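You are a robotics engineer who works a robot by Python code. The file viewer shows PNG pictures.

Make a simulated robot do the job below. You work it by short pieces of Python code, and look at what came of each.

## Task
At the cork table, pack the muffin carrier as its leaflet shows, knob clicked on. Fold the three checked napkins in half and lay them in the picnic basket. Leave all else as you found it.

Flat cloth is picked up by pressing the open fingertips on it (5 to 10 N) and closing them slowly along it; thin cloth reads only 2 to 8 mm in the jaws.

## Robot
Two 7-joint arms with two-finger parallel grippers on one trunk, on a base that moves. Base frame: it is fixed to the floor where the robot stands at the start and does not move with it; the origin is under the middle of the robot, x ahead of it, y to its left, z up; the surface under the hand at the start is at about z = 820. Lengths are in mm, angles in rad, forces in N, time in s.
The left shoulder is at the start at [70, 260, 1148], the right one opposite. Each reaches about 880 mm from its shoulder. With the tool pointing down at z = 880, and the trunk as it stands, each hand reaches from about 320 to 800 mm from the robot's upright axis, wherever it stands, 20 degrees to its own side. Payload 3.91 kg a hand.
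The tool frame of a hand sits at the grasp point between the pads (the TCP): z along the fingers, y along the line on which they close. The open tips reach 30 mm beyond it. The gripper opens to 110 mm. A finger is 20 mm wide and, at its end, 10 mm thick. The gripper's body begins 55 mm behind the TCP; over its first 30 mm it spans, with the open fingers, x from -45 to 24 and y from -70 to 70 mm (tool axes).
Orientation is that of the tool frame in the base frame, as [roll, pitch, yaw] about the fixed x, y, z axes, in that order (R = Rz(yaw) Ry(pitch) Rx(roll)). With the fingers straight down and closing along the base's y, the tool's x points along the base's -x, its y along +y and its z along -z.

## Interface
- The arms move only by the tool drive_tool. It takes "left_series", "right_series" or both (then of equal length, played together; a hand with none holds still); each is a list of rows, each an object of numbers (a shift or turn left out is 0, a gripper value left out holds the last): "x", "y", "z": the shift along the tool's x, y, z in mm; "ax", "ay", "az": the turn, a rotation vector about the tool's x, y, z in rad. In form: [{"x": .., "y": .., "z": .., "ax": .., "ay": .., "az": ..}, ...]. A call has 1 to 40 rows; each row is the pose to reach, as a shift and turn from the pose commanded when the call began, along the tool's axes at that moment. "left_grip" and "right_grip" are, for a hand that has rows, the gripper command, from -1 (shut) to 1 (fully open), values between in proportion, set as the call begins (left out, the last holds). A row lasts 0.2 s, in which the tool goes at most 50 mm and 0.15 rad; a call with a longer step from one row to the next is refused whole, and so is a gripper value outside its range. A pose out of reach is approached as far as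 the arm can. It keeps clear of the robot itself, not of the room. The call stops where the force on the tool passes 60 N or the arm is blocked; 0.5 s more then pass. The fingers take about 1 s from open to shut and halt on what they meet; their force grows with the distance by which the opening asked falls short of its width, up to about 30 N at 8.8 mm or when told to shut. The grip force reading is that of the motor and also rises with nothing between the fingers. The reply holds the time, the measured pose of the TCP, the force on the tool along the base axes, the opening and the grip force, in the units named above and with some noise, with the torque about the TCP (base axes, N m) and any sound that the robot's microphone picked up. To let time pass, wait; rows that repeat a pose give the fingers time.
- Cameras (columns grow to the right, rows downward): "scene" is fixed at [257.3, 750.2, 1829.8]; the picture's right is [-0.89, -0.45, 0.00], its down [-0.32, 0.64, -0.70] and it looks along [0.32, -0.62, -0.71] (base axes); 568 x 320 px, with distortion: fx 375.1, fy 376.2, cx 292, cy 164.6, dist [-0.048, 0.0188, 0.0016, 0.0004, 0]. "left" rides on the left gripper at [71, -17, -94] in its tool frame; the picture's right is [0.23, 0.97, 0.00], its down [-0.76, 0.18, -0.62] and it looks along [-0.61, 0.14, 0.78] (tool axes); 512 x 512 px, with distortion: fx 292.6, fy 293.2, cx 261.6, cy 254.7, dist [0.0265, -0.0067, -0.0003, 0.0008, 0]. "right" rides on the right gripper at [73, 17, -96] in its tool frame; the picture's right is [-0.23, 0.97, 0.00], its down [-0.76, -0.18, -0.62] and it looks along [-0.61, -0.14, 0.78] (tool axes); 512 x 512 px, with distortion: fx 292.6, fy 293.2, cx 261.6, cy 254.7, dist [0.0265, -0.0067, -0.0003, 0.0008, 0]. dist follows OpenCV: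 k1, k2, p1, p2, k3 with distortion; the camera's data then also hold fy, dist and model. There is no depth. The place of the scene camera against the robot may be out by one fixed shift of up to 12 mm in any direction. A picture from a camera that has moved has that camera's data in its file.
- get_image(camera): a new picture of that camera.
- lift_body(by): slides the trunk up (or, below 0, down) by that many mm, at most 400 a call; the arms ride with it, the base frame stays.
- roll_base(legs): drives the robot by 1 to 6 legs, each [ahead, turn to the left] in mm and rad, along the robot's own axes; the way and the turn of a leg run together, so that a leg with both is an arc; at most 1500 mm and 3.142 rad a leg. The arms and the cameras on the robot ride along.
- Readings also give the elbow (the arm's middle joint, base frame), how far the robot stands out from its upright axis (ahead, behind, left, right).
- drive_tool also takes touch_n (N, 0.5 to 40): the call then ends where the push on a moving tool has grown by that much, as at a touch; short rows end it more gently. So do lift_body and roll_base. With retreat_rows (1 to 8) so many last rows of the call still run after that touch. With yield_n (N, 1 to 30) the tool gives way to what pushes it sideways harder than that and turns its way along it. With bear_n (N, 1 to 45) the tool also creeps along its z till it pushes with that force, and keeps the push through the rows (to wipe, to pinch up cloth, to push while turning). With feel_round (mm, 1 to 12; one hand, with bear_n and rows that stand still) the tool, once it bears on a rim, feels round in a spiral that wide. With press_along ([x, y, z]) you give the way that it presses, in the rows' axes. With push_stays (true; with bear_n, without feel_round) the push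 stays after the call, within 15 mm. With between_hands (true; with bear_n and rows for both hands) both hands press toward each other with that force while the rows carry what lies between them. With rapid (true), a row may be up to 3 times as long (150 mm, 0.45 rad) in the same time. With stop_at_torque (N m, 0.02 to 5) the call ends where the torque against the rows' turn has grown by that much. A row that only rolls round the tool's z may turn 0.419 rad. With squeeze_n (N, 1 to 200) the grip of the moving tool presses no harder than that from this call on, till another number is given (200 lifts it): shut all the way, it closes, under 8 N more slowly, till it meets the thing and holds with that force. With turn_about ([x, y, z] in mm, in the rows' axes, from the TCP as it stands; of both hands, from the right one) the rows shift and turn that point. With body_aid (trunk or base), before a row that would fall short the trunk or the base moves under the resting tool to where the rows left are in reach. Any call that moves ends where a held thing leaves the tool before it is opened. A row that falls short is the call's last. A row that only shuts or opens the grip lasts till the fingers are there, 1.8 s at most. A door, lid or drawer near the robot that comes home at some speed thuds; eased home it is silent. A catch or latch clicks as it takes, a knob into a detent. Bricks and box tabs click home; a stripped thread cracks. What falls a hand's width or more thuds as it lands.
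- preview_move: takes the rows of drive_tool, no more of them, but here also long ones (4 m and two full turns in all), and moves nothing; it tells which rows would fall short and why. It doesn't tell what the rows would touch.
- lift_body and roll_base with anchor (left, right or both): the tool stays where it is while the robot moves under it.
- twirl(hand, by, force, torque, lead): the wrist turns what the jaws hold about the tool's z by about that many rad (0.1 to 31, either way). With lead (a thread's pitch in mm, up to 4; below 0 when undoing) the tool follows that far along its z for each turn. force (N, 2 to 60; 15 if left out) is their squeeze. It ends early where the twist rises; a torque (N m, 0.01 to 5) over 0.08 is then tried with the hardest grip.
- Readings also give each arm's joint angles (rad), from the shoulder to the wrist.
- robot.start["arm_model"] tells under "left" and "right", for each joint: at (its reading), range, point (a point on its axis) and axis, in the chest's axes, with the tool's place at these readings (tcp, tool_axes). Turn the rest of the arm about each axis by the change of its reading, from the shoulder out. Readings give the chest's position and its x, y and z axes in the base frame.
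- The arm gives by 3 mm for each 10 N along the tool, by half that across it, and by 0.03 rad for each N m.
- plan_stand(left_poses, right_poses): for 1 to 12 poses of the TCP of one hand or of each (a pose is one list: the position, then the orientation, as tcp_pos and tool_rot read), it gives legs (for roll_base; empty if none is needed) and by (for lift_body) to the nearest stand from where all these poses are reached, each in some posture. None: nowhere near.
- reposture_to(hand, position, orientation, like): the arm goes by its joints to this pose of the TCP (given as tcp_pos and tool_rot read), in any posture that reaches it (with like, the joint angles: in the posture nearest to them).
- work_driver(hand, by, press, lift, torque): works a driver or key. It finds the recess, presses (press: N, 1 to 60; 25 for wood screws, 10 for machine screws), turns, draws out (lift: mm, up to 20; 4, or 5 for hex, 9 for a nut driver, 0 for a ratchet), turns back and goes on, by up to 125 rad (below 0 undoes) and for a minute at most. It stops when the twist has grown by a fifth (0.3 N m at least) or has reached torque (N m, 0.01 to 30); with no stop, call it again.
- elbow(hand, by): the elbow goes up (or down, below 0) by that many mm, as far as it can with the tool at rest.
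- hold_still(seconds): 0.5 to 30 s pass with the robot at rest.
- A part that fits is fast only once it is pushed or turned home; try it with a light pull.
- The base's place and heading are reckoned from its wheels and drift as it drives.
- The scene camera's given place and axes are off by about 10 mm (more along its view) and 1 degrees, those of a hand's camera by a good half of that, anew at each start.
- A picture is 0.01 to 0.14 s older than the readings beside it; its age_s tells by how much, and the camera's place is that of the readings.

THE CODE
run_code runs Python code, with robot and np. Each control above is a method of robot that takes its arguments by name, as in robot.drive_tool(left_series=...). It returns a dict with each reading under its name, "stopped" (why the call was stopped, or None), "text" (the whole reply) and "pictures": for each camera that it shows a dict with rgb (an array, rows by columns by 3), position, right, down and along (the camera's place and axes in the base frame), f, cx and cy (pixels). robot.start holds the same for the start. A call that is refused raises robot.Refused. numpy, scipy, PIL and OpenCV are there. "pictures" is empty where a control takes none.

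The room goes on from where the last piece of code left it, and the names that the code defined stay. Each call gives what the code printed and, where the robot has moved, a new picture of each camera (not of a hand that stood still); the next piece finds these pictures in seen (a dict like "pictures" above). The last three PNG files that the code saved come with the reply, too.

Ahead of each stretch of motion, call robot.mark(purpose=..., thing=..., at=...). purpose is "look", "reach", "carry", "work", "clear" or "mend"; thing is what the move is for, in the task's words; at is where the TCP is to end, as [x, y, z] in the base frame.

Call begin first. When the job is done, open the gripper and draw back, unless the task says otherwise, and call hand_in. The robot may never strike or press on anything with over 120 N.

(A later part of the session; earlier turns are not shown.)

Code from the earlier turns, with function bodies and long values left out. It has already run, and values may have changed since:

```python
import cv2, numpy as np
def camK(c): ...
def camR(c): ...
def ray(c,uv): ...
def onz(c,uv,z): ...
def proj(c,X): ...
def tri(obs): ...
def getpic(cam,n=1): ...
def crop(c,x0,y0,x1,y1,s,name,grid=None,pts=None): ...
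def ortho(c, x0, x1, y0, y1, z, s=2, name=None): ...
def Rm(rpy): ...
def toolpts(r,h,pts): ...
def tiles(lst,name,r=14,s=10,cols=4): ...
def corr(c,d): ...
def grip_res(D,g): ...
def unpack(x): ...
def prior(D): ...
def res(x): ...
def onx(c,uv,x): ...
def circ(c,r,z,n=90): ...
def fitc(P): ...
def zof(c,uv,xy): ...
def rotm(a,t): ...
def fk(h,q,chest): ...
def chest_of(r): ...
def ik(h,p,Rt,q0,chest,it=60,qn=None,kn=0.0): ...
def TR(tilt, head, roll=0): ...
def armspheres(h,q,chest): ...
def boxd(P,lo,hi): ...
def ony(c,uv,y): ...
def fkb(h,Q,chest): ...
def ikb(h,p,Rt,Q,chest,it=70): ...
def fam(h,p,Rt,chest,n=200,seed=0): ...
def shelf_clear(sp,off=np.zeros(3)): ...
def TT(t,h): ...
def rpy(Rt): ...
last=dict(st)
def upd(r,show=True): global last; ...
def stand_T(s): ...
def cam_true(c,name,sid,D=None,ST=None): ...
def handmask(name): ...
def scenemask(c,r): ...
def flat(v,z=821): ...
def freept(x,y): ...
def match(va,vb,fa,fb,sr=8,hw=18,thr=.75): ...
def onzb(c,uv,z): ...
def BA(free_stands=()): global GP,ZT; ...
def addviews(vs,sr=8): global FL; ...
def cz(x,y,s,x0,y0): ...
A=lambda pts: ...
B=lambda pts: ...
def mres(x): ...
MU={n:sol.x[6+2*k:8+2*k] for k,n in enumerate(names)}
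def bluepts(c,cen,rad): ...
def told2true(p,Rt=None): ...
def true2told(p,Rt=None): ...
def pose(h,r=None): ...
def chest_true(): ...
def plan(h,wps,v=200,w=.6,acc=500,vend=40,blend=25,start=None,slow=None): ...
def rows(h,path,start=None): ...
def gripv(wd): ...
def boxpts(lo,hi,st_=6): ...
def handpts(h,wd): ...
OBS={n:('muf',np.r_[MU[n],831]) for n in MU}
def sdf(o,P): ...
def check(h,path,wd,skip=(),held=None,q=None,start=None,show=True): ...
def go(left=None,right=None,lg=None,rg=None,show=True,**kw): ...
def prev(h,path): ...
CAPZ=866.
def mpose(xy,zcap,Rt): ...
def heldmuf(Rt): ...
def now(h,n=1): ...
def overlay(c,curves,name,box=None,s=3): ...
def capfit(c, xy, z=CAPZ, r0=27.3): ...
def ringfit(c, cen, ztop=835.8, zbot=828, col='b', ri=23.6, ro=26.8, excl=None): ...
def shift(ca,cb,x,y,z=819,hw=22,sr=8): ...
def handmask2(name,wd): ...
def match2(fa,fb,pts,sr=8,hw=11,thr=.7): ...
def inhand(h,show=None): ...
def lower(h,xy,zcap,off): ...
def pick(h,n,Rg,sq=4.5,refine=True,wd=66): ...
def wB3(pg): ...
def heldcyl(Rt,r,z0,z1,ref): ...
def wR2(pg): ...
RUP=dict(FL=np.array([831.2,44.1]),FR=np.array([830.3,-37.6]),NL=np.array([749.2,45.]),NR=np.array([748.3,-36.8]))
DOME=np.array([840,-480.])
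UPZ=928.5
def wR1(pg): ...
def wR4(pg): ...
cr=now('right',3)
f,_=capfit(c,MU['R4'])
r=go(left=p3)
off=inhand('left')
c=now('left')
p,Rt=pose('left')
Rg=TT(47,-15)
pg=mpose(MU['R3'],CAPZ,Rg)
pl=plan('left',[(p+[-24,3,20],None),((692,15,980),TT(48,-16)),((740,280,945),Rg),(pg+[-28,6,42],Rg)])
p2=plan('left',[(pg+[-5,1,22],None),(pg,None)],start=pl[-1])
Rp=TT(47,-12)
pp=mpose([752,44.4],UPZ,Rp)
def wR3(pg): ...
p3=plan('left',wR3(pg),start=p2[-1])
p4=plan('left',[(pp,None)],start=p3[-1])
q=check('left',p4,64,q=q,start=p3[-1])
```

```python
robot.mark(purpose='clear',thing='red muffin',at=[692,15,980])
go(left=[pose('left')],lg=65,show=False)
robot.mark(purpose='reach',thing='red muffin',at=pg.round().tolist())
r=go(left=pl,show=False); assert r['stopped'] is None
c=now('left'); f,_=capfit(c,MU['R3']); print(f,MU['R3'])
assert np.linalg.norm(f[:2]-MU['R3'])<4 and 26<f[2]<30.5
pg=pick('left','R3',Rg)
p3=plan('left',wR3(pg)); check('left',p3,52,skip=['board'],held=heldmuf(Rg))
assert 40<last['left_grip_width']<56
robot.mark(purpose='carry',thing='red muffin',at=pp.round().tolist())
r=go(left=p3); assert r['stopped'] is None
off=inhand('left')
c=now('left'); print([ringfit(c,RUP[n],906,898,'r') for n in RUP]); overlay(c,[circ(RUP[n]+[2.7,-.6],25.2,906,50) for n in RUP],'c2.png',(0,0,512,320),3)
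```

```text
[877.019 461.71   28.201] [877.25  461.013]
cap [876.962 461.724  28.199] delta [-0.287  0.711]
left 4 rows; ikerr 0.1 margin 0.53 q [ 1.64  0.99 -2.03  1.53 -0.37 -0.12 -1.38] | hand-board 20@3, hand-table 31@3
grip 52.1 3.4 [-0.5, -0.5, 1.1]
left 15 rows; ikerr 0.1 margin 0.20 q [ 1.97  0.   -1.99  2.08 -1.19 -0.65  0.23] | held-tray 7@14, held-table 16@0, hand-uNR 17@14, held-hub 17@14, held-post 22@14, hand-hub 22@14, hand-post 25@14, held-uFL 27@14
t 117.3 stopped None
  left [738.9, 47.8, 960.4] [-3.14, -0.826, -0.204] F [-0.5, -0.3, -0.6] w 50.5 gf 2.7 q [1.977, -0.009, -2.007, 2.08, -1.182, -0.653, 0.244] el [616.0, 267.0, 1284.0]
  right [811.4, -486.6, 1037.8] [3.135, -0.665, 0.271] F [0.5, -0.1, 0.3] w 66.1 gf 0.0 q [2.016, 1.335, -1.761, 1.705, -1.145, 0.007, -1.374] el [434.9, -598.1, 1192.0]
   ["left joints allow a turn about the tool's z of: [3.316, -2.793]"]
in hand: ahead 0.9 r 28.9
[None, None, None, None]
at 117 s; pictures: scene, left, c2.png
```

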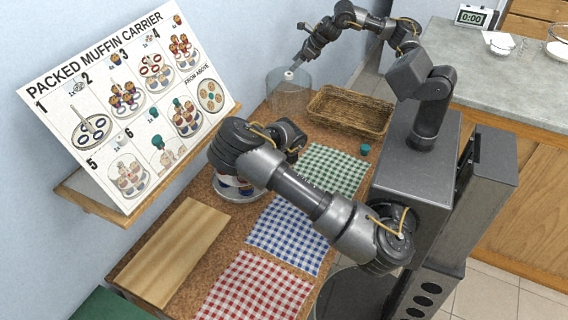

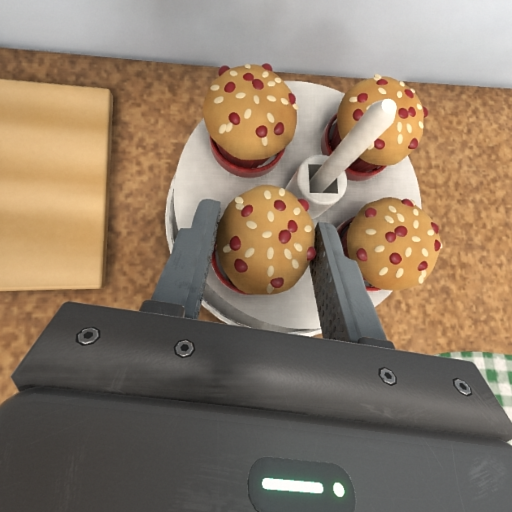

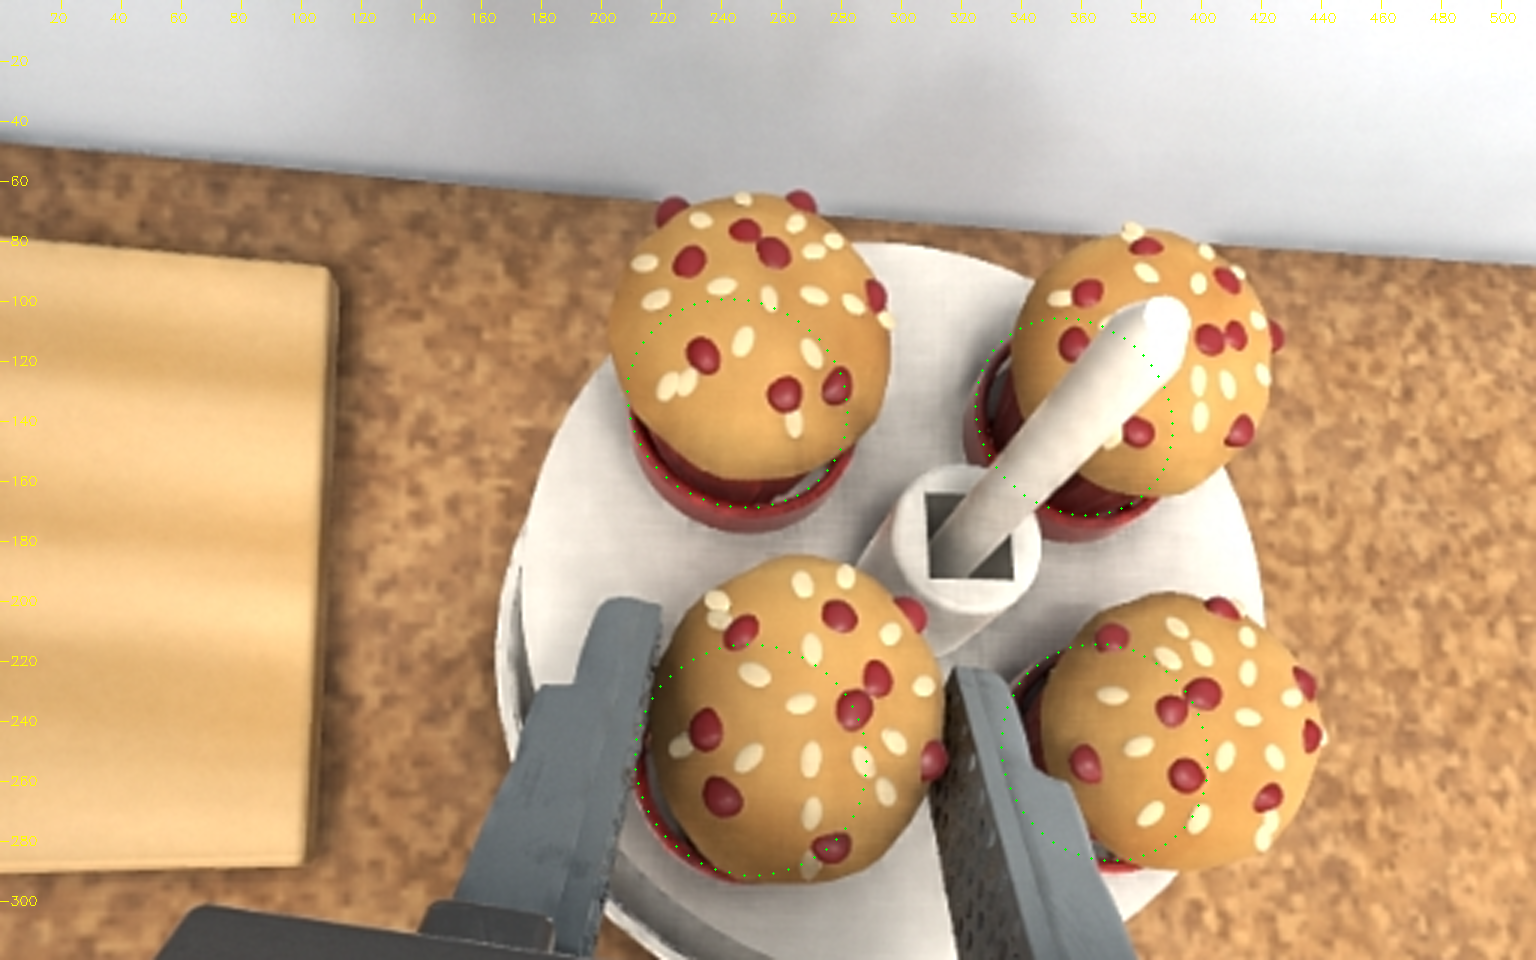

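```python
lower('left',[751.6,44.3],UPZ,off); OBS['uNL']=('muf',np.r_[750,44.5,895])
S4=getpic('scene',6); s4=cam_true(S4,'scene',0); cr=now('right',2)
print('hole',tri([(cr,(254.8,198.5)),(s4,(288.4,73))]))
for z in (946,950,954):
    print(z,fitc([onz(cr,p,z) for p in[(268,69.7),(397.5,193),(136.7,200),(175,107),(360,104),(385,250)]]),fitc([onz(s4,p,z) for p in [(264.5,78),(288,65.2),(311.5,78),(289,91.3),(272,68.5),(304,69)]]))
print('collar',fitc([onz(cr,p,970) for p in[(255,170.2),(227,199),(282.5,196),(240,223)]]),'hole',fitc([onz(cr,p,970) for p in[(243.3,199),(255,187),(266.2,199),(255,210.2)]]))
print('collar foot',zof(s4,(288.4,79.8),(840-7,-481+17.5)))
crop(S4,255,58,325,128,14,'c2.png',5); crop(cr,200,150,310,250,8,'c1.png',10)
```

```text
stopped in row 3 (left hand): the force on the tool changed by as much as was asked; the commanded pose now lies on the row's line, as far along as the tool got dz [0.303 0.319 0.099] [-0.2, -0.3, 0.5]
hole (array([ 841.346, -480.752,  968.804]), [array([-0.2, -1. ]), array([0.2, 0.1])])
946 (array([ 842.818, -481.352]), np.float64(98.53325946718603)) (array([ 842.677, -480.111]), np.float64(97.684818817735))
950 (array([ 842.16 , -481.901]), np.float64(96.74522283244025)) (array([ 840.154, -474.655]), np.float64(97.24788854629878))
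954 (array([ 841.503, -482.45 ]), np.float64(94.95718619768986)) (array([ 837.63 , -469.199]), np.float64(96.81095827486934))
collar (array([ 840.353, -480.922]), np.float64(19.01614514651226)) hole (array([ 840.39 , -481.095]), np.float64(7.8089456037734735))
collar foot [ 833.252 -463.384  948.517]
at 119 s; pictures: scene, left, c2.png, c1.png
```

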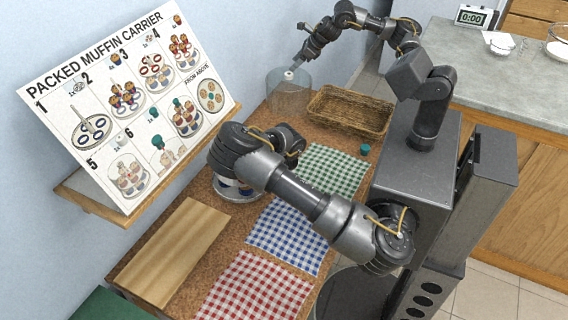

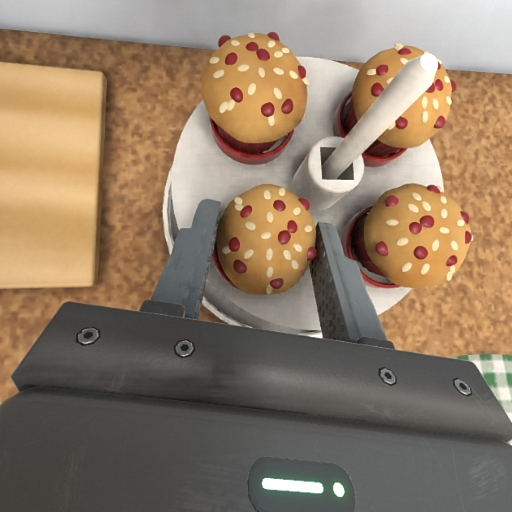

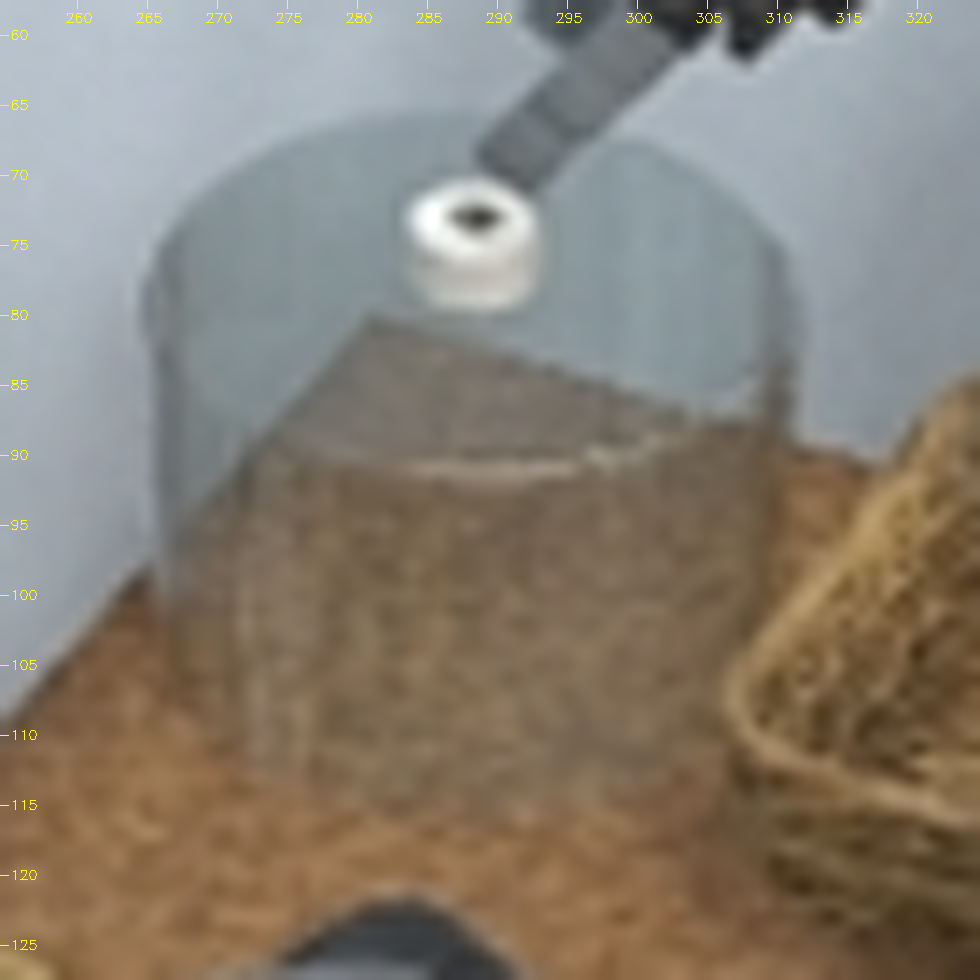

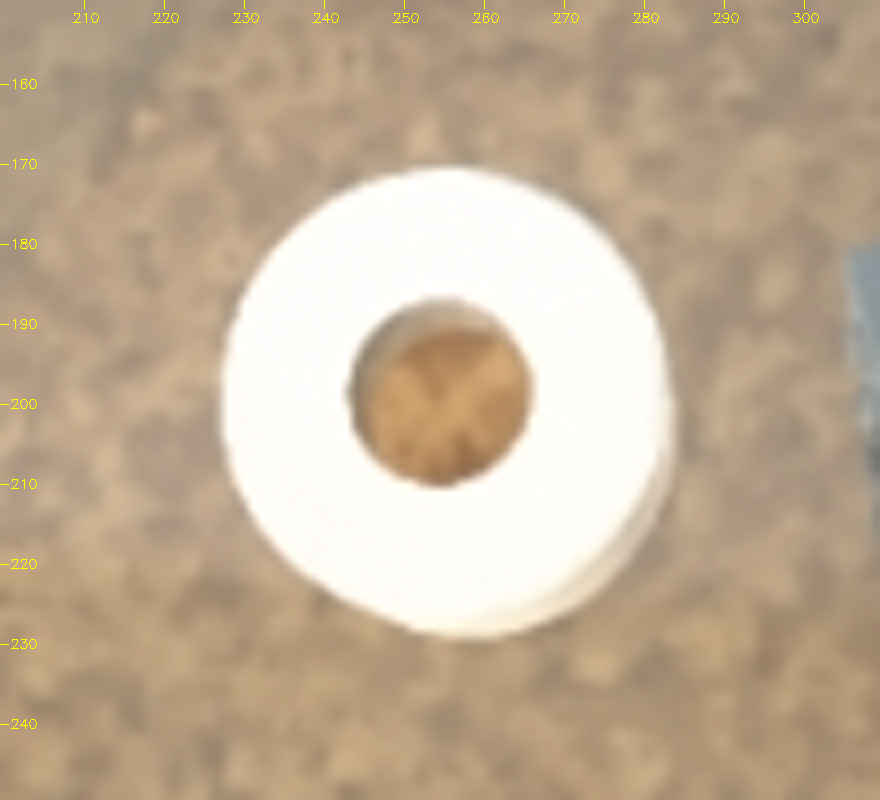

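```python
DOME=np.array([840.8,-481.]); POST=np.array([790.3,3.3]); OBS['dome']=('cyl',DOME,99,820,948); OBS['collar']=('cyl',DOME,19,820,969)
OBS['post']=('cyl',POST,6,820,1001)
Rd=TT(30,15); pd=np.r_[DOME,961]-24*Rd[:,2]
p2=plan('right',[(pd+[-2,0,25],Rd),(pd,None)],v=110,vend=25); q=check('right',p2,66)
def dpose(xy,rim,Rt): return np.r_[xy,rim+141]-24*Rt[:,2]
HD=heldcyl(Rd,98.5,-141,-13,24)
Rq=TT(30,65)
wps=[(pd+[-3,0,90],None),(dpose((790,-330),1000,TT(30,30)),TT(30,30)),(dpose((762,-170),1018,TT(30,55)),TT(30,55)),(dpose(POST+[-35,-55],1016,Rq),Rq),(dpose(POST+[-10,-14],975,Rq),None),(dpose(POST,965,Rq),None)]
p3=plan('right',wps,start=p2[-1],v=180); q=check('right',p3,38,skip=['dome','collar'],held=HD,q=q,start=p2[-1])
p4=plan('right',[(dpose(POST,831,Rq),None)],start=p3[-1]); q=check('right',p4,38,skip=['dome','collar'],q=q,start=p3[-1])
p,Rt=pose('left')
pl=plan('left',[(p+[-24,5,20],None),((690,110,985),TT(48,-22)),((665,300,990),TT(55,-55))],v=170); check('left',pl,66,skip=['uNL'])
```

```text
right 4 rows; ikerr 0.1 margin 0.29 q [ 1.92  1.22 -1.82  1.57 -1.13  0.03 -1.39] | hand-dome 3@3, hand-collar 14@2
right 19 rows; ikerr 0.1 margin 0.03 q [ 2.06  0.4  -1.63  1.66 -1.12  0.32 -1.2 ] | held-other 3@17, held-table 6@0, held-basket 15@2, held-post 16@14, hand-shelf 18@18, held-shelf 20@15, held-uFL 31@17, held-uFR 32@18
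right 6 rows; ikerr 0.1 margin 0.35 q [ 1.83  0.43 -1.71  1.78 -0.99  0.06 -1.22] | hand-shelf 3@2, hand-post 13@5, hand-uFR 21@5, hand-uNL 26@5, hand-other 28@5, hand-hub 30@5, hand-uNR 33@5, hand-uFL 38@5
left 10 rows; ikerr 0.1 margin 0.05 q [ 1.68  1.31 -1.72  2.27 -0.56  0.05 -1.62] | hand-uNR 10@0, hand-tray 11@0, hand-hub 21@0, hand-post 30@0, hand-postfoot 41@0, hand-mNL 42@0, hand-uFL 42@0
at 119 s; pictures: none, as the robot has not moved
```

```python
for ti,he in((36,75),(36,90),(40,80),(40,95)):
    print('==',ti,he)
    Rd=TT(ti,15); pd=np.r_[DOME,961.5]-24.5*Rd[:,2]
    p2=plan('right',[(pd+[-2,0,25],Rd),(pd,None)],v=110,vend=25); q=check('right',p2,66)
    HD=heldcyl(Rd,98.5,-141,-13,24); Rq=TT(ti,he)
    wps=[(pd+[-3,0,90],None),(dpose((800,-340),1000,TT(ti,45)),TT(ti,45)),(dpose((770,-170),1018,TT(ti,he-8)),TT(ti,he-8)),(dpose(POST+[-35,-55],1016,Rq),Rq),(dpose(POST+[-12,-20],975,Rq),None),(dpose(POST,965,Rq),None)]
    p3=plan('right',wps,start=p2[-1],v=180); q=check('right',p3,38,skip=['dome','collar'],held=HD,q=q,start=p2[-1])
    p4=plan('right',[(dpose(POST,831,Rq),None)],start=p3[-1]); q=check('right',p4,38,skip=['dome','collar'],q=q,start=p3[-1])
```

```text
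== 36 75
right 4 rows; ikerr 0.1 margin 0.33 q [ 1.89  1.29 -1.82  1.65 -1.01 -0.01 -1.39] | hand-dome 3@3, hand-collar 14@2
right 19 rows; ikerr 0.1 margin 0.12 q [ 1.99  0.47 -1.58  1.66 -1.05  0.36 -1.4 ] | held-other 2@16, held-table 7@0, held-basket 14@2, held-post 16@14, held-shelf 21@15, held-uFL 29@17, hand-shelf 30@18, held-uFR 32@18
right 6 rows; ikerr 0.0 margin 0.42 q [ 1.76  0.5  -1.66  1.76 -0.91  0.12 -1.46] | hand-post 13@3, hand-shelf 15@2, hand-uFR 22@5, hand-uNL 28@5, hand-other 29@5, hand-hub 30@5, hand-uNR 31@5, hand-uFL 36@5
== 36 90
right 4 rows; ikerr 0.1 margin 0.33 q [ 1.89  1.29 -1.82  1.65 -1.01 -0.01 -1.39] | hand-dome 3@3, hand-collar 14@2
right 20 rows; ikerr 0.1 margin 0.11 q [ 1.98  0.43 -1.6   1.51 -1.08  0.56 -1.72] | held-other 3@19, held-table 7@0, held-basket 15@2, held-post 16@15, held-shelf 21@0, hand-shelf 25@19, held-uFL 29@18, held-uFR 31@19
right 6 rows; ikerr 0.1 margin 0.40 q [ 1.75  0.47 -1.66  1.62 -0.93  0.34 -1.77] | hand-shelf 10@2, hand-post 13@3, hand-uFR 26@5, hand-uNR 27@5, hand-hub 29@5, hand-uFL 32@5, hand-uNL 32@5, hand-other 33@5
== 40 80
right 4 rows; ikerr 0.1 margin 0.34 q [ 1.87  1.34 -1.82  1.7  -0.92 -0.04 -1.4 ] | hand-dome 3@3, hand-collar 14@2
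right 19 rows; ikerr 0.1 margin 0.19 q [ 1.96  0.51 -1.58  1.66 -0.98  0.4  -1.49] | held-other 3@18, held-table 7@0, held-basket 14@2, held-post 16@14, held-shelf 21@0, held-uFL 29@17, held-uFR 31@18, held-uNL 32@18
right 6 rows; ikerr 0.0 margin 0.49 q [ 1.73  0.54 -1.66  1.75 -0.83  0.18 -1.58] | hand-post 13@3, hand-uFR 24@5, hand-shelf 24@2, hand-hub 29@5, hand-uNL 29@5, hand-other 30@5, hand-uNR 30@5, hand-uFL 35@5
== 40 95
right 4 rows; ikerr 0.1 margin 0.34 q [ 1.87  1.34 -1.82  1.7  -0.92 -0.04 -1.4 ] | hand-dome 3@3, hand-collar 14@2
right 21 rows; ikerr 0.1 margin 0.18 q [ 1.96  0.45 -1.61  1.49 -1.02  0.63 -1.81] | held-other 1@19, held-table 7@0, held-basket 15@2, held-post 16@16, held-shelf 21@0, held-uFL 29@19, held-uFR 32@20, held-uNL 32@20
right 6 rows; ikerr 0.1 margin 0.46 q [ 1.73  0.49 -1.67  1.58 -0.88  0.42 -1.88] | hand-post 13@3, hand-shelf 19@2, hand-uNR 26@5, hand-uFR 28@5, hand-hub 29@5, hand-uFL 30@5, hand-uNL 33@5, hand-other 34@5
at 119 s; pictures: none, as the robot has not moved
```

```python
robot.mark(purpose='clear',thing='red muffin',at=[690,300,1000])
go(left=[pose('left')],lg=65,show=False)
p,Rt=pose('left')
pl=plan('left',[(p+[-24,5,20],None),((700,110,985),TT(48,-25)),((690,300,1000),TT(55,-58))],v=170); check('left',pl,66,skip=['uNL'])
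Rd=TT(40,15); pd=np.r_[DOME,961.5]-24.5*Rd[:,2]
pr=plan('right',[(pd+[-3,-1,28],Rd)],v=70)
robot.mark(purpose='reach',thing='dome of the muffin carrier',at=pd.round().tolist())
r=go(left=pl,right=pr); assert r['stopped'] is None
cr=now('right'); overlay(cr,[circ(DOME,19,969,30),circ(DOME,7.8,969,16),circ(DOME,98.5,946,90)],'c1.png',(100,20,440,320),4)
cl=now('left',2); crop(cl,100,0,420,260,4,'c2.png',20)
```

```text
left 10 rows; ikerr 0.1 margin 0.12 q [ 1.74  1.25 -1.77  2.16 -0.56  0.15 -1.65] | hand-uNR 10@0, hand-tray 10@0, hand-hub 21@0, hand-post 30@0, hand-mNL 41@0, hand-postfoot 41@0, hand-uFL 42@0
t 121.9 stopped None
  left [688.6, 301.6, 1000.9] [3.129, -0.962, -0.998] F [-0.5, -0.3, -0.1] w 65.4 gf 0.0 q [1.728, 1.246, -1.745, 2.162, -0.564, 0.159, -1.641] el [384.0, 631.0, 1165.0]
  right [824.5, -484.1, 1008.6] [-3.14, -0.693, 0.265] F [0.3, 0.0, 0.4] w 66.1 gf 0.0 q [1.927, 1.337, -1.778, 1.695, -1.014, -0.019, -1.393] el [438.0, -598.0, 1182.0]
   ["left joints allow a turn about the tool's z of: [1.222, -4.538]", "right joints allow a turn about the tool's z of: [4.363, -1.571]"]
at 122 s; pictures: scene, right, left, c1.png, c2.png
```

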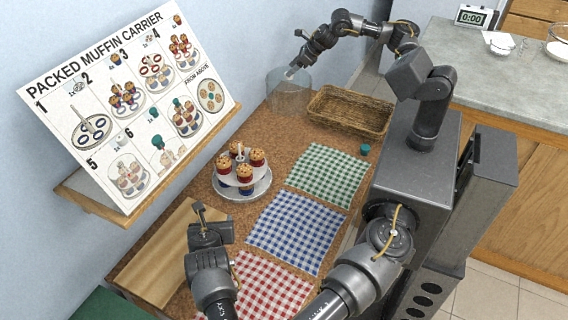

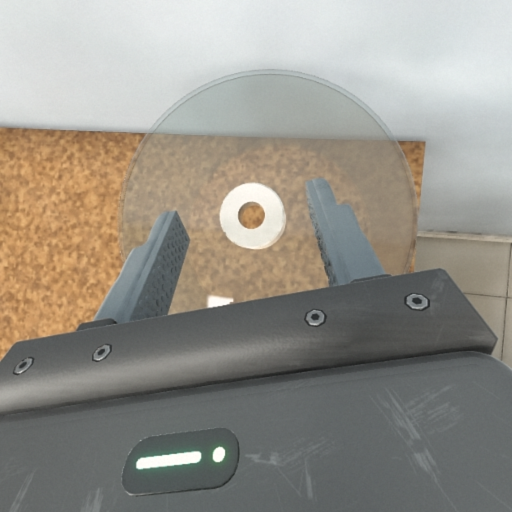

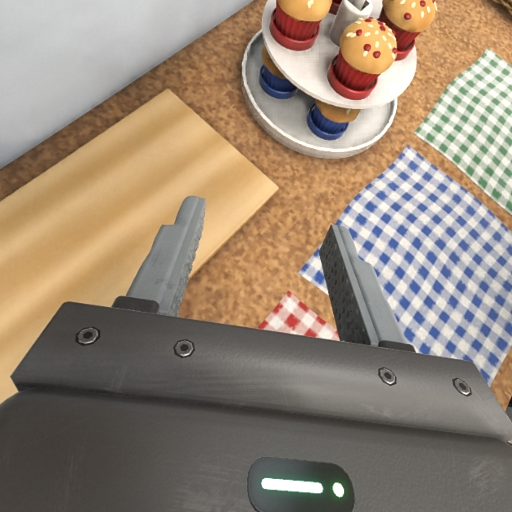

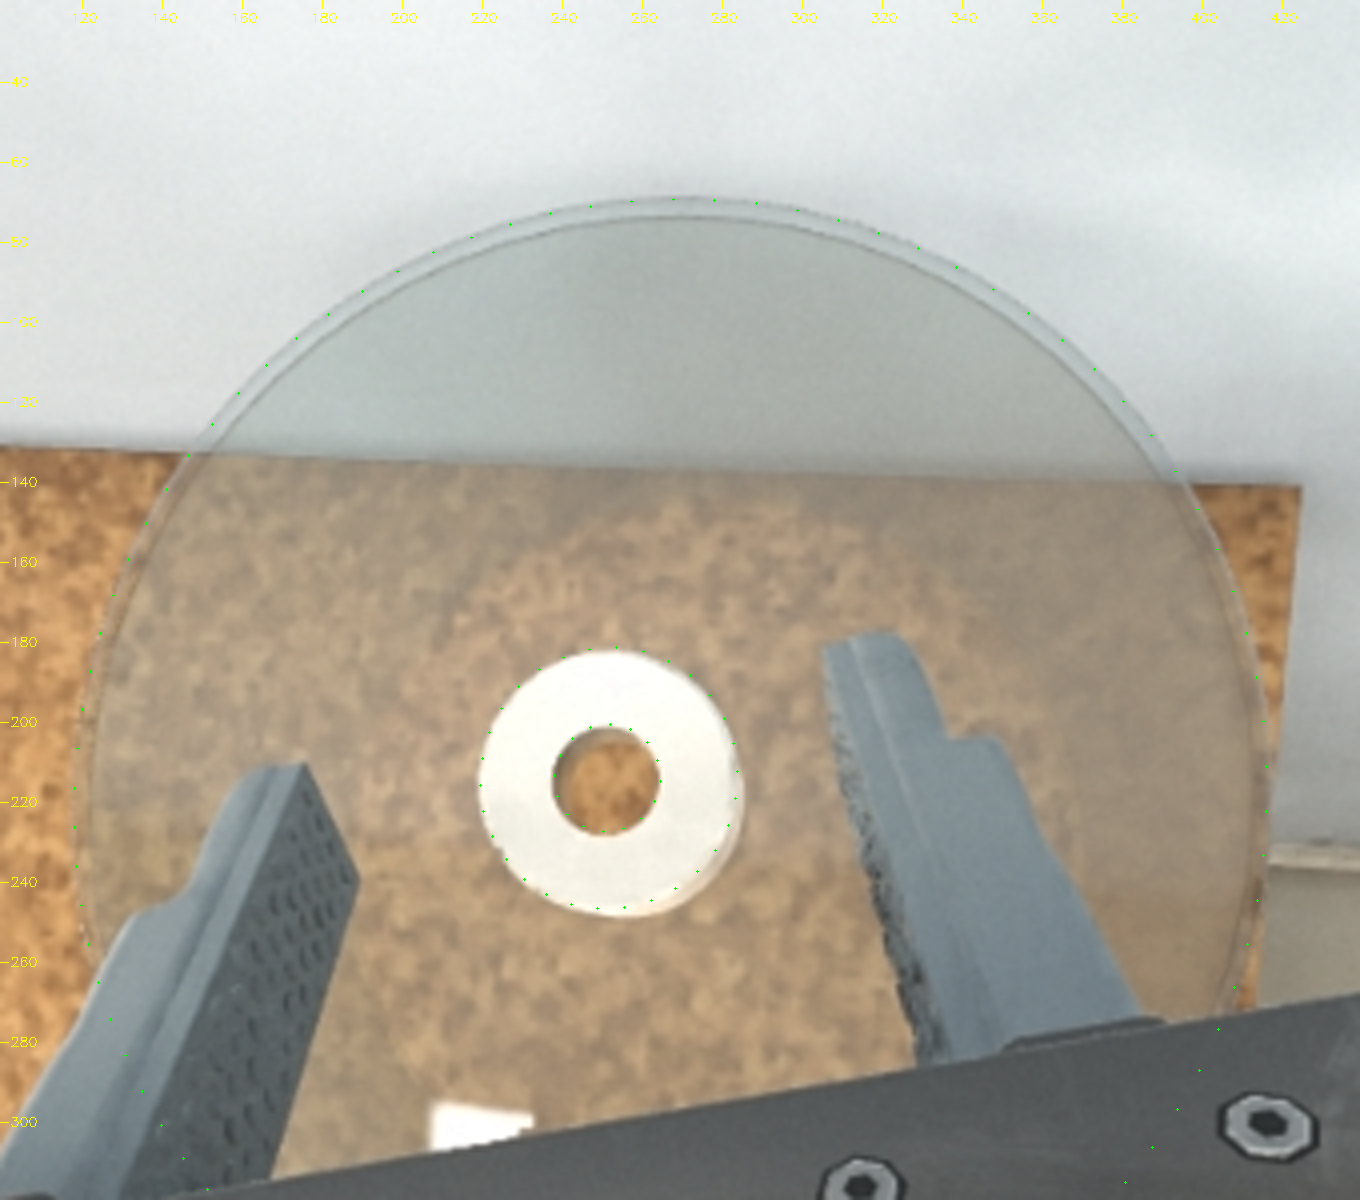

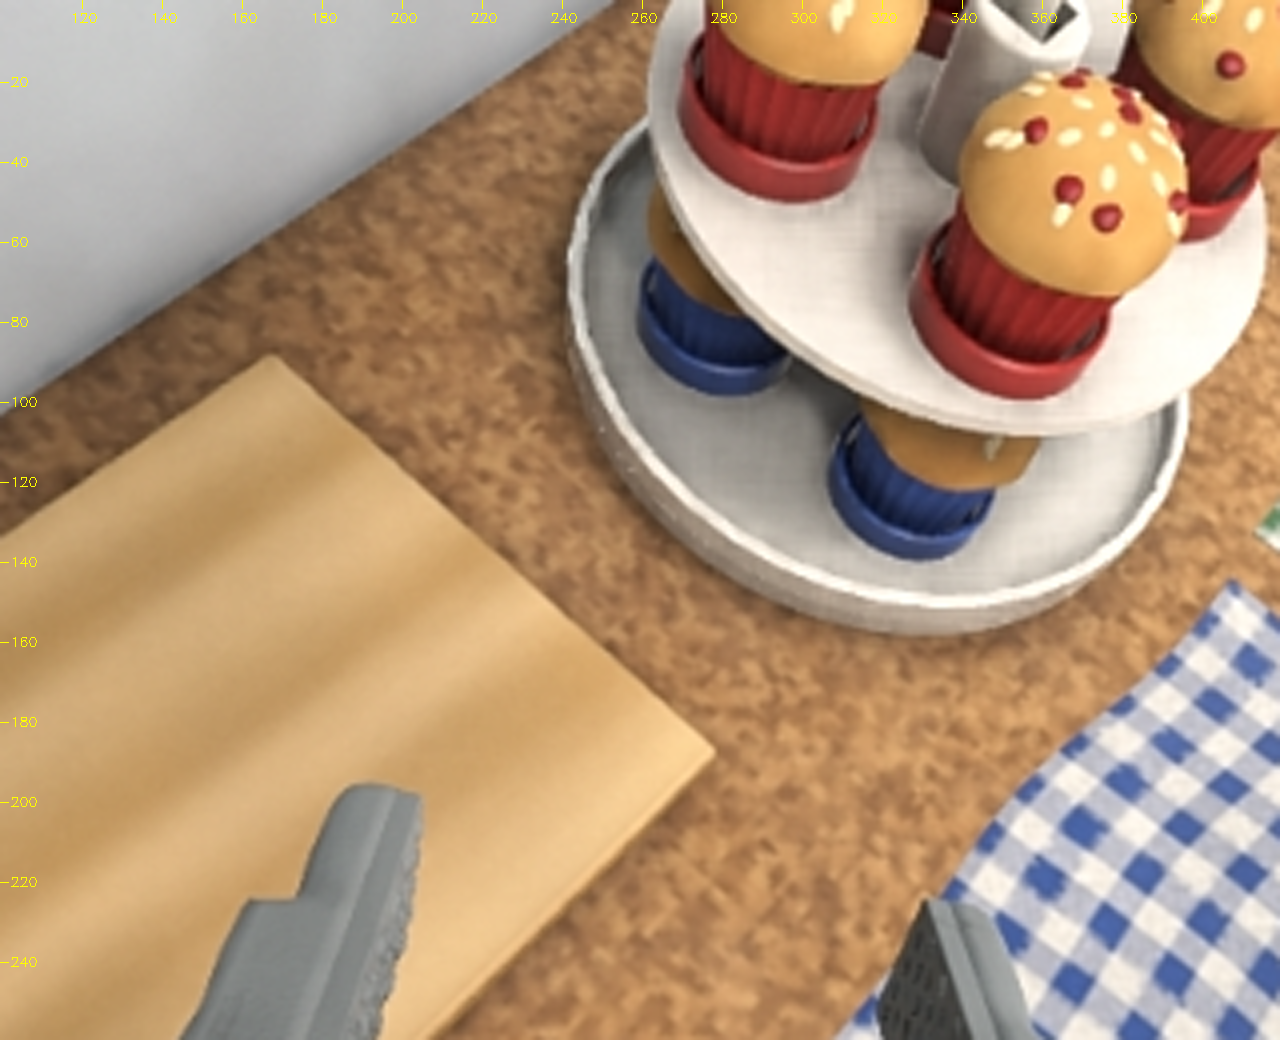

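```python
pd=np.r_[DOME+[-.5,0],961.5]-24.5*Rd[:,2]
p2=plan('right',[(pd,Rd)],v=70,vend=25)
go(right=p2,show=False)
go(right=[p2[-1]]*2,rg=0,squeeze_n=200)
if last['right_grasp_force']<15: go(right=[p2[-1]])
D0=now('right',2); crop(D0,60,20,460,320,4,'c1.png',20)
```

```text
t 124.0 stopped None
  left [689.0, 301.0, 1000.7] [3.129, -0.96, -0.997] F [-0.4, -0.6, 0.0] w 65.4 gf 0.2 q [1.728, 1.244, -1.745, 2.162, -0.565, 0.155, -1.639] el [385.0, 631.0, 1165.0]
  right [826.8, -483.1, 980.2] [3.138, -0.696, 0.271] F [0.1, 0.3, 0.8] w 36.5 gf 30.0 q [1.855, 1.342, -1.792, 1.702, -0.93, -0.047, -1.408] el [439.0, -599.0, 1173.0]
   ["right joints allow a turn about the tool's z of: [4.363, -1.571]"]
at 124 s; pictures: scene, right, c1.png
```

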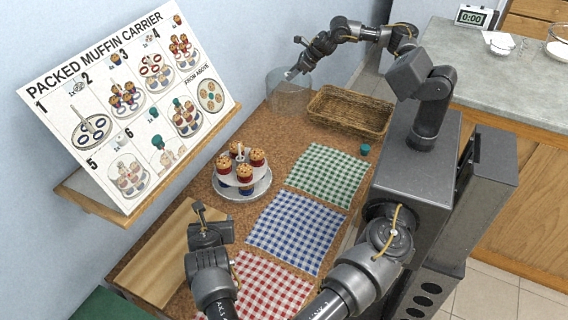

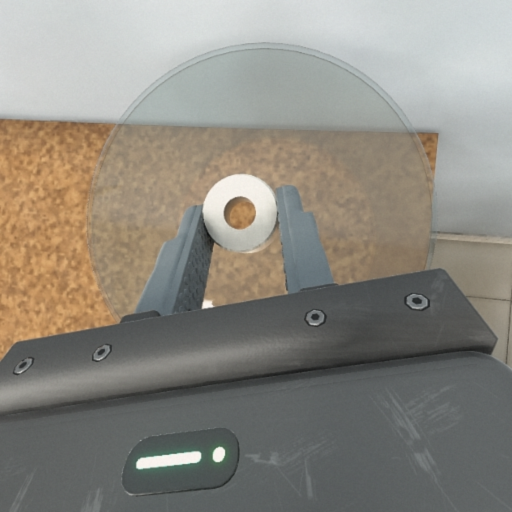

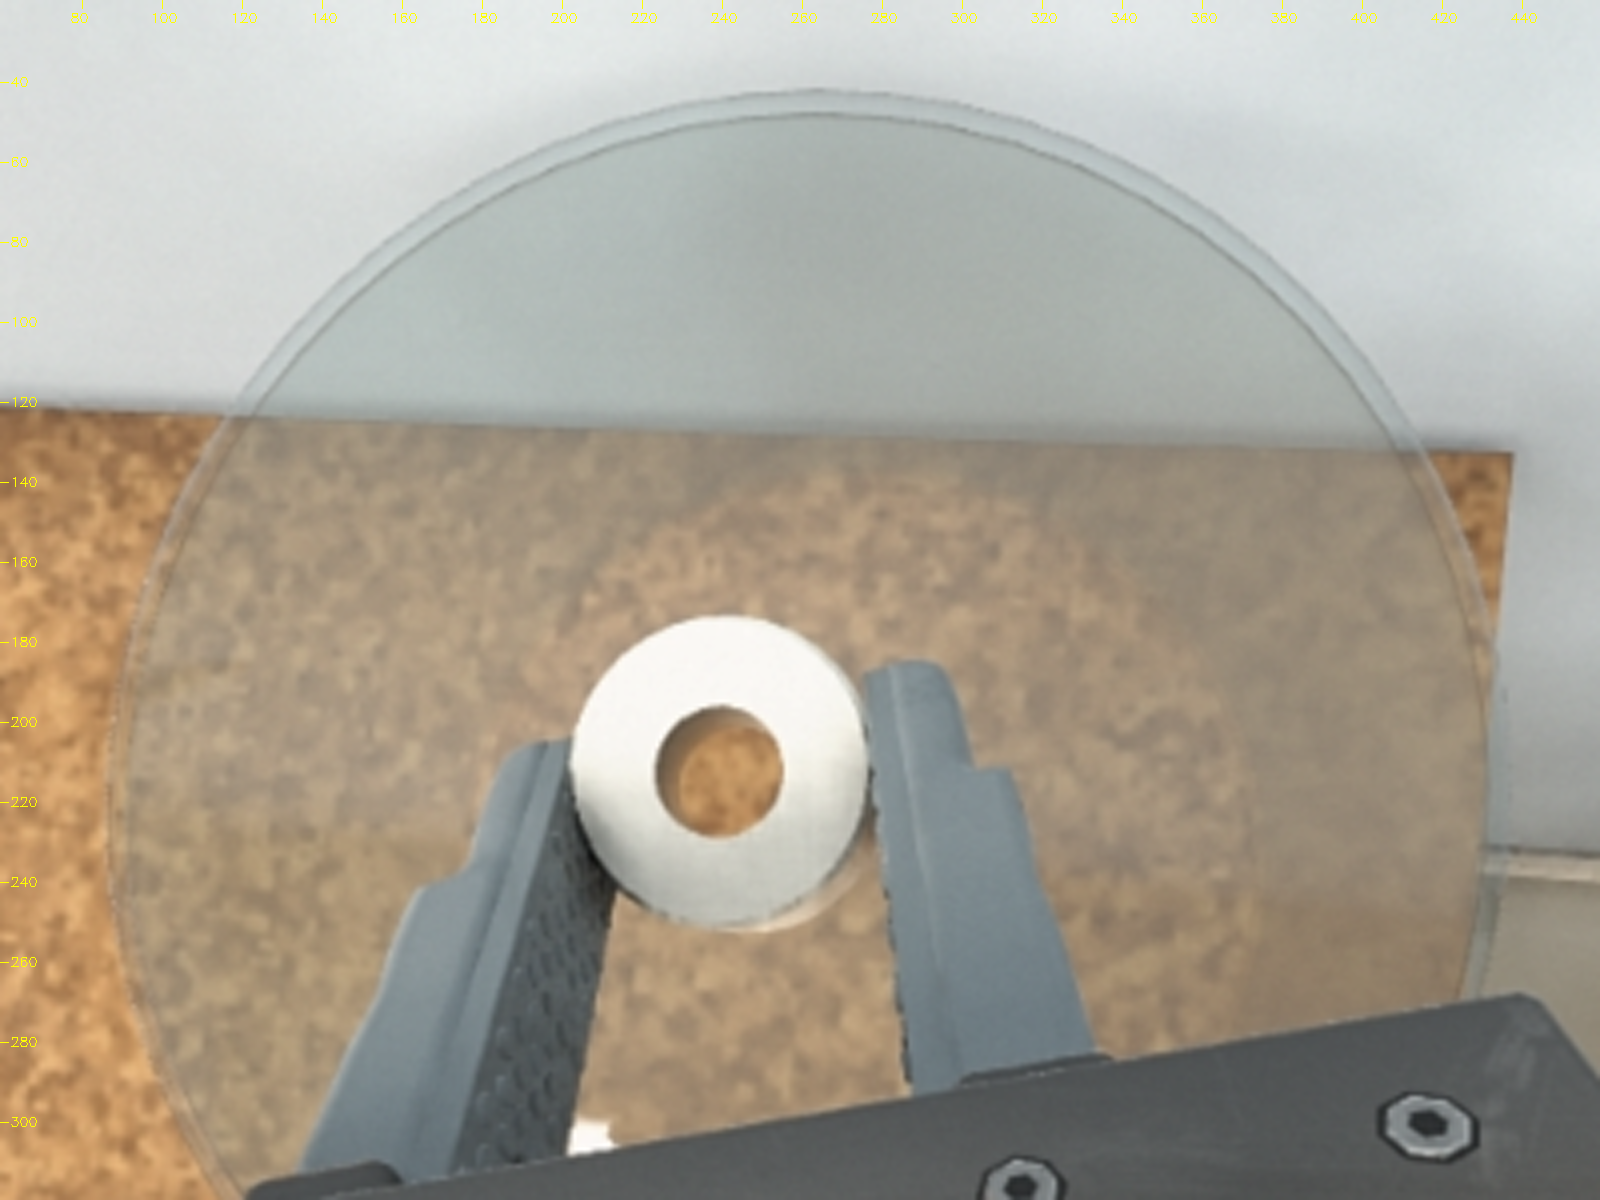

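```python
p,Rt=pose('right'); hole=onz(D0,(238.9,211.8),969); DH_T=Rt.T@(hole-p); DUP_T=Rt.T@[0,0,1]; print(hole,DH_T)
Rgrip=Rt.copy()
def dR(he): return rotm([0,0,1],np.radians(he-15))@Rgrip
def dpose(xy,rim,Rt): return np.r_[xy,rim+149]-Rt@DH_T
HD=heldcyl(Rt,98.5,-141,-13,24); Rq=dR(78)
wps=[(p+[-3,0,90],None),(dpose((800,-340),1000,dR(45)),dR(45)),(dpose((765,-130),1020,dR(73)),dR(73))]
p3=plan('right',wps,v=170); q=check('right',p3,38,skip=['dome','collar'],held=HD)
robot.mark(purpose='carry',thing='dome of the muffin carrier',at=dpose(POST,831,Rq).round().tolist())
r=go(right=p3); del OBS['dome'],OBS['collar']
cr=now('right',2); p,Rt=pose('right'); h0=p+Rt@DH_T
overlay(cr,[circ(h0,7.8,h0[2],16),circ(h0,98.5,h0[2]-23,90),circ(h0,97,h0[2]-149,90)],'c1.png',(0,0,460,320),3)
sc=cam_true(getpic('scene',3),'scene',0); overlay(sc,[circ(h0,98.5,h0[2]-23,40),circ(h0,98.5,h0[2]-149,40)],'c2.png',(200,40,320,200),7)
```

```text
[ 839.822 -478.943  969.   ] [ 5.052 -1.829 18.809]
right 15 rows; ikerr 0.1 margin 0.17 q [ 2.1   0.81 -1.53  1.8  -1.13  0.51 -1.49] | held-table 7@0, held-basket 14@2, held-shelf 22@0, held-post 38@14
t 127.6 stopped None
  left [689.4, 300.9, 1000.6] [3.129, -0.96, -0.997] F [-0.2, -0.7, -0.1] w 65.4 gf 0.0 q [1.73, 1.244, -1.745, 2.161, -0.565, 0.155, -1.637] el [385.0, 631.0, 1165.0]
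  right [763.2, -143.7, 1179.7] [3.131, -0.695, 1.283] F [0.2, 0.5, -2.5] w 36.5 gf 29.8 q [2.112, 0.806, -1.553, 1.801, -1.117, 0.51, -1.477] el [561.0, -480.0, 1293.0]
   ["right joints allow a turn about the tool's z of: [4.538, -1.571]"]
at 128 s; pictures: scene, right, c1.png, c2.png
```

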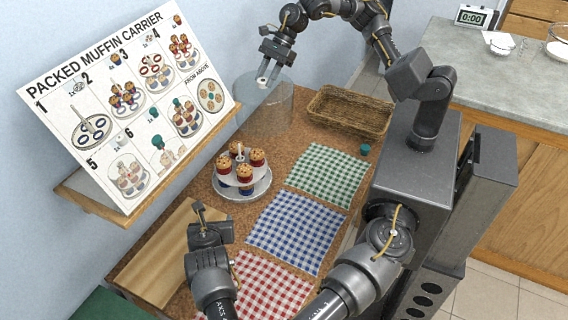

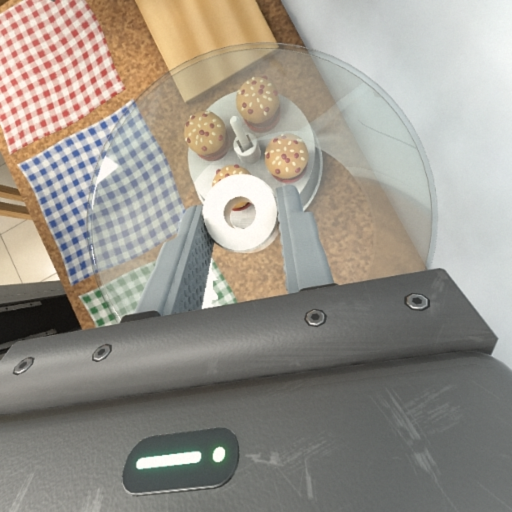

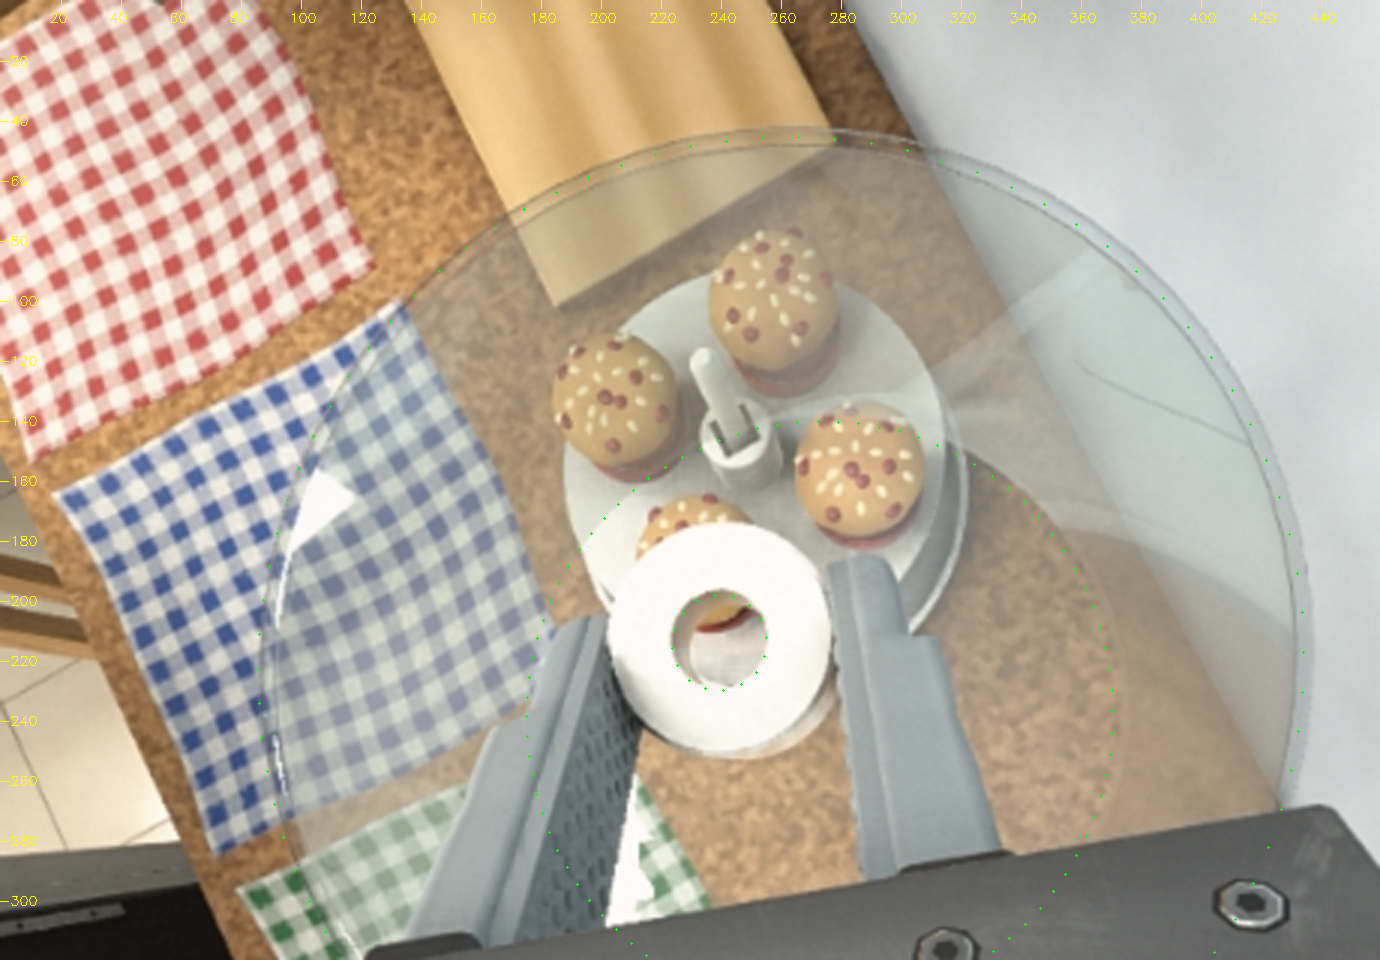

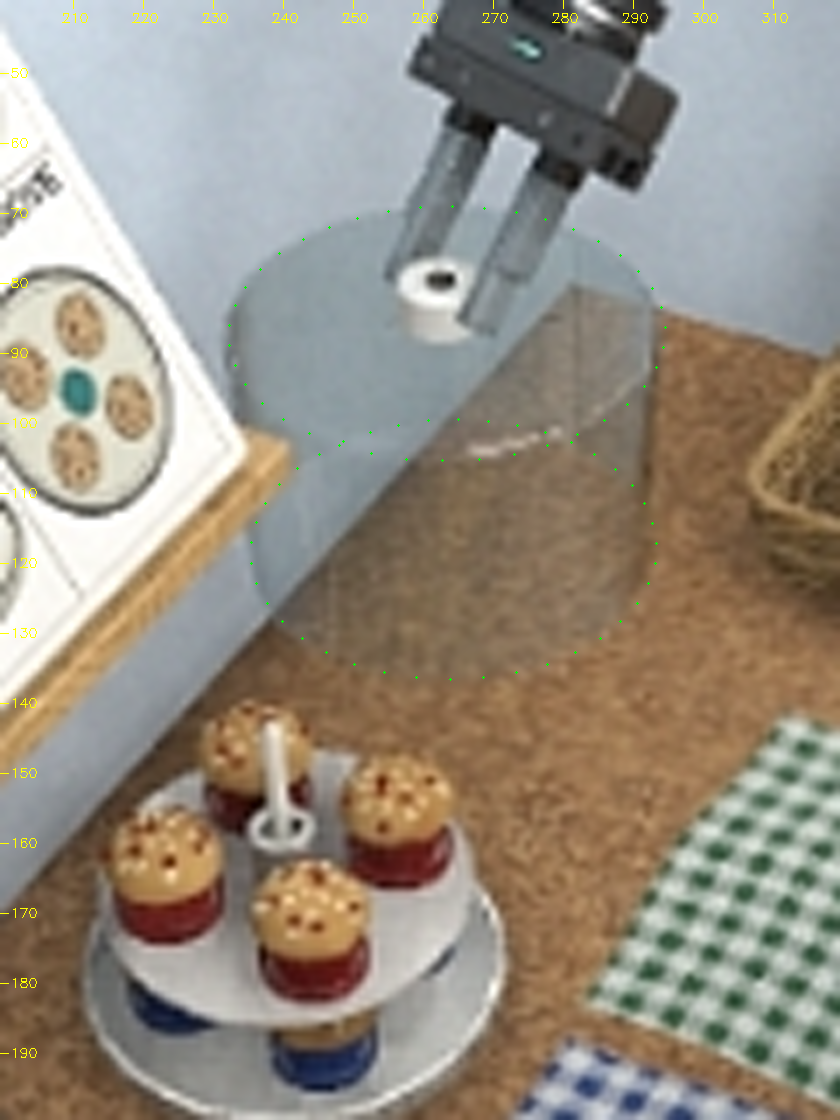

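```python
wps=[(dpose(POST+[-30,-55],1016,Rq),Rq),(dpose(POST+[-12,-22],978,Rq),None),(dpose(POST,962,Rq),None)]
p4=plan('right',wps,v=110,blend=15); check('right',p4,38,held=HD)
r=go(right=p4)
cr=now('right',2); p,Rt=pose('right'); h0=p+Rt@DH_T; print(h0)
overlay(cr,[circ(POST,92.6,897,60),circ(h0,96,h0[2]-149,120),np.array([[746,36,1196],[746,36,1180],[800,36,1196],[850,36,1196.]])],'c1.png',(0,0,512,320),3)
overlay(cr,[np.r_[POST,1001][None]],'c2.png',(170,110,400,310),6)
```

```text
right 8 rows; ikerr 0.1 margin 0.35 q [ 1.96  0.51 -1.58  1.68 -0.98  0.37 -1.45] | held-post 17@2, held-shelf 19@3, held-uNL 29@7, held-uFL 30@6, held-uNR 30@7, held-uFR 31@7, hand-shelf 40@7
t 129.7 stopped None
  left [689.3, 301.0, 1000.6] [3.129, -0.96, -0.997] F [-0.4, -0.6, -0.2] w 65.4 gf 0.0 q [1.728, 1.244, -1.745, 2.161, -0.565, 0.155, -1.637] el [385.0, 631.0, 1165.0]
  right [788.8, -10.6, 1122.4] [3.138, -0.695, 1.37] F [0.3, 0.1, -2.3] w 36.5 gf 29.7 q [1.951, 0.51, -1.56, 1.674, -0.997, 0.365, -1.459] el [631.0, -380.0, 1275.0]
   ["right joints allow a turn about the tool's z of: [4.538, -1.745]"]
[ 790.29     3.753 1111.184]
at 130 s; pictures: scene, right, c1.png, c2.png
```

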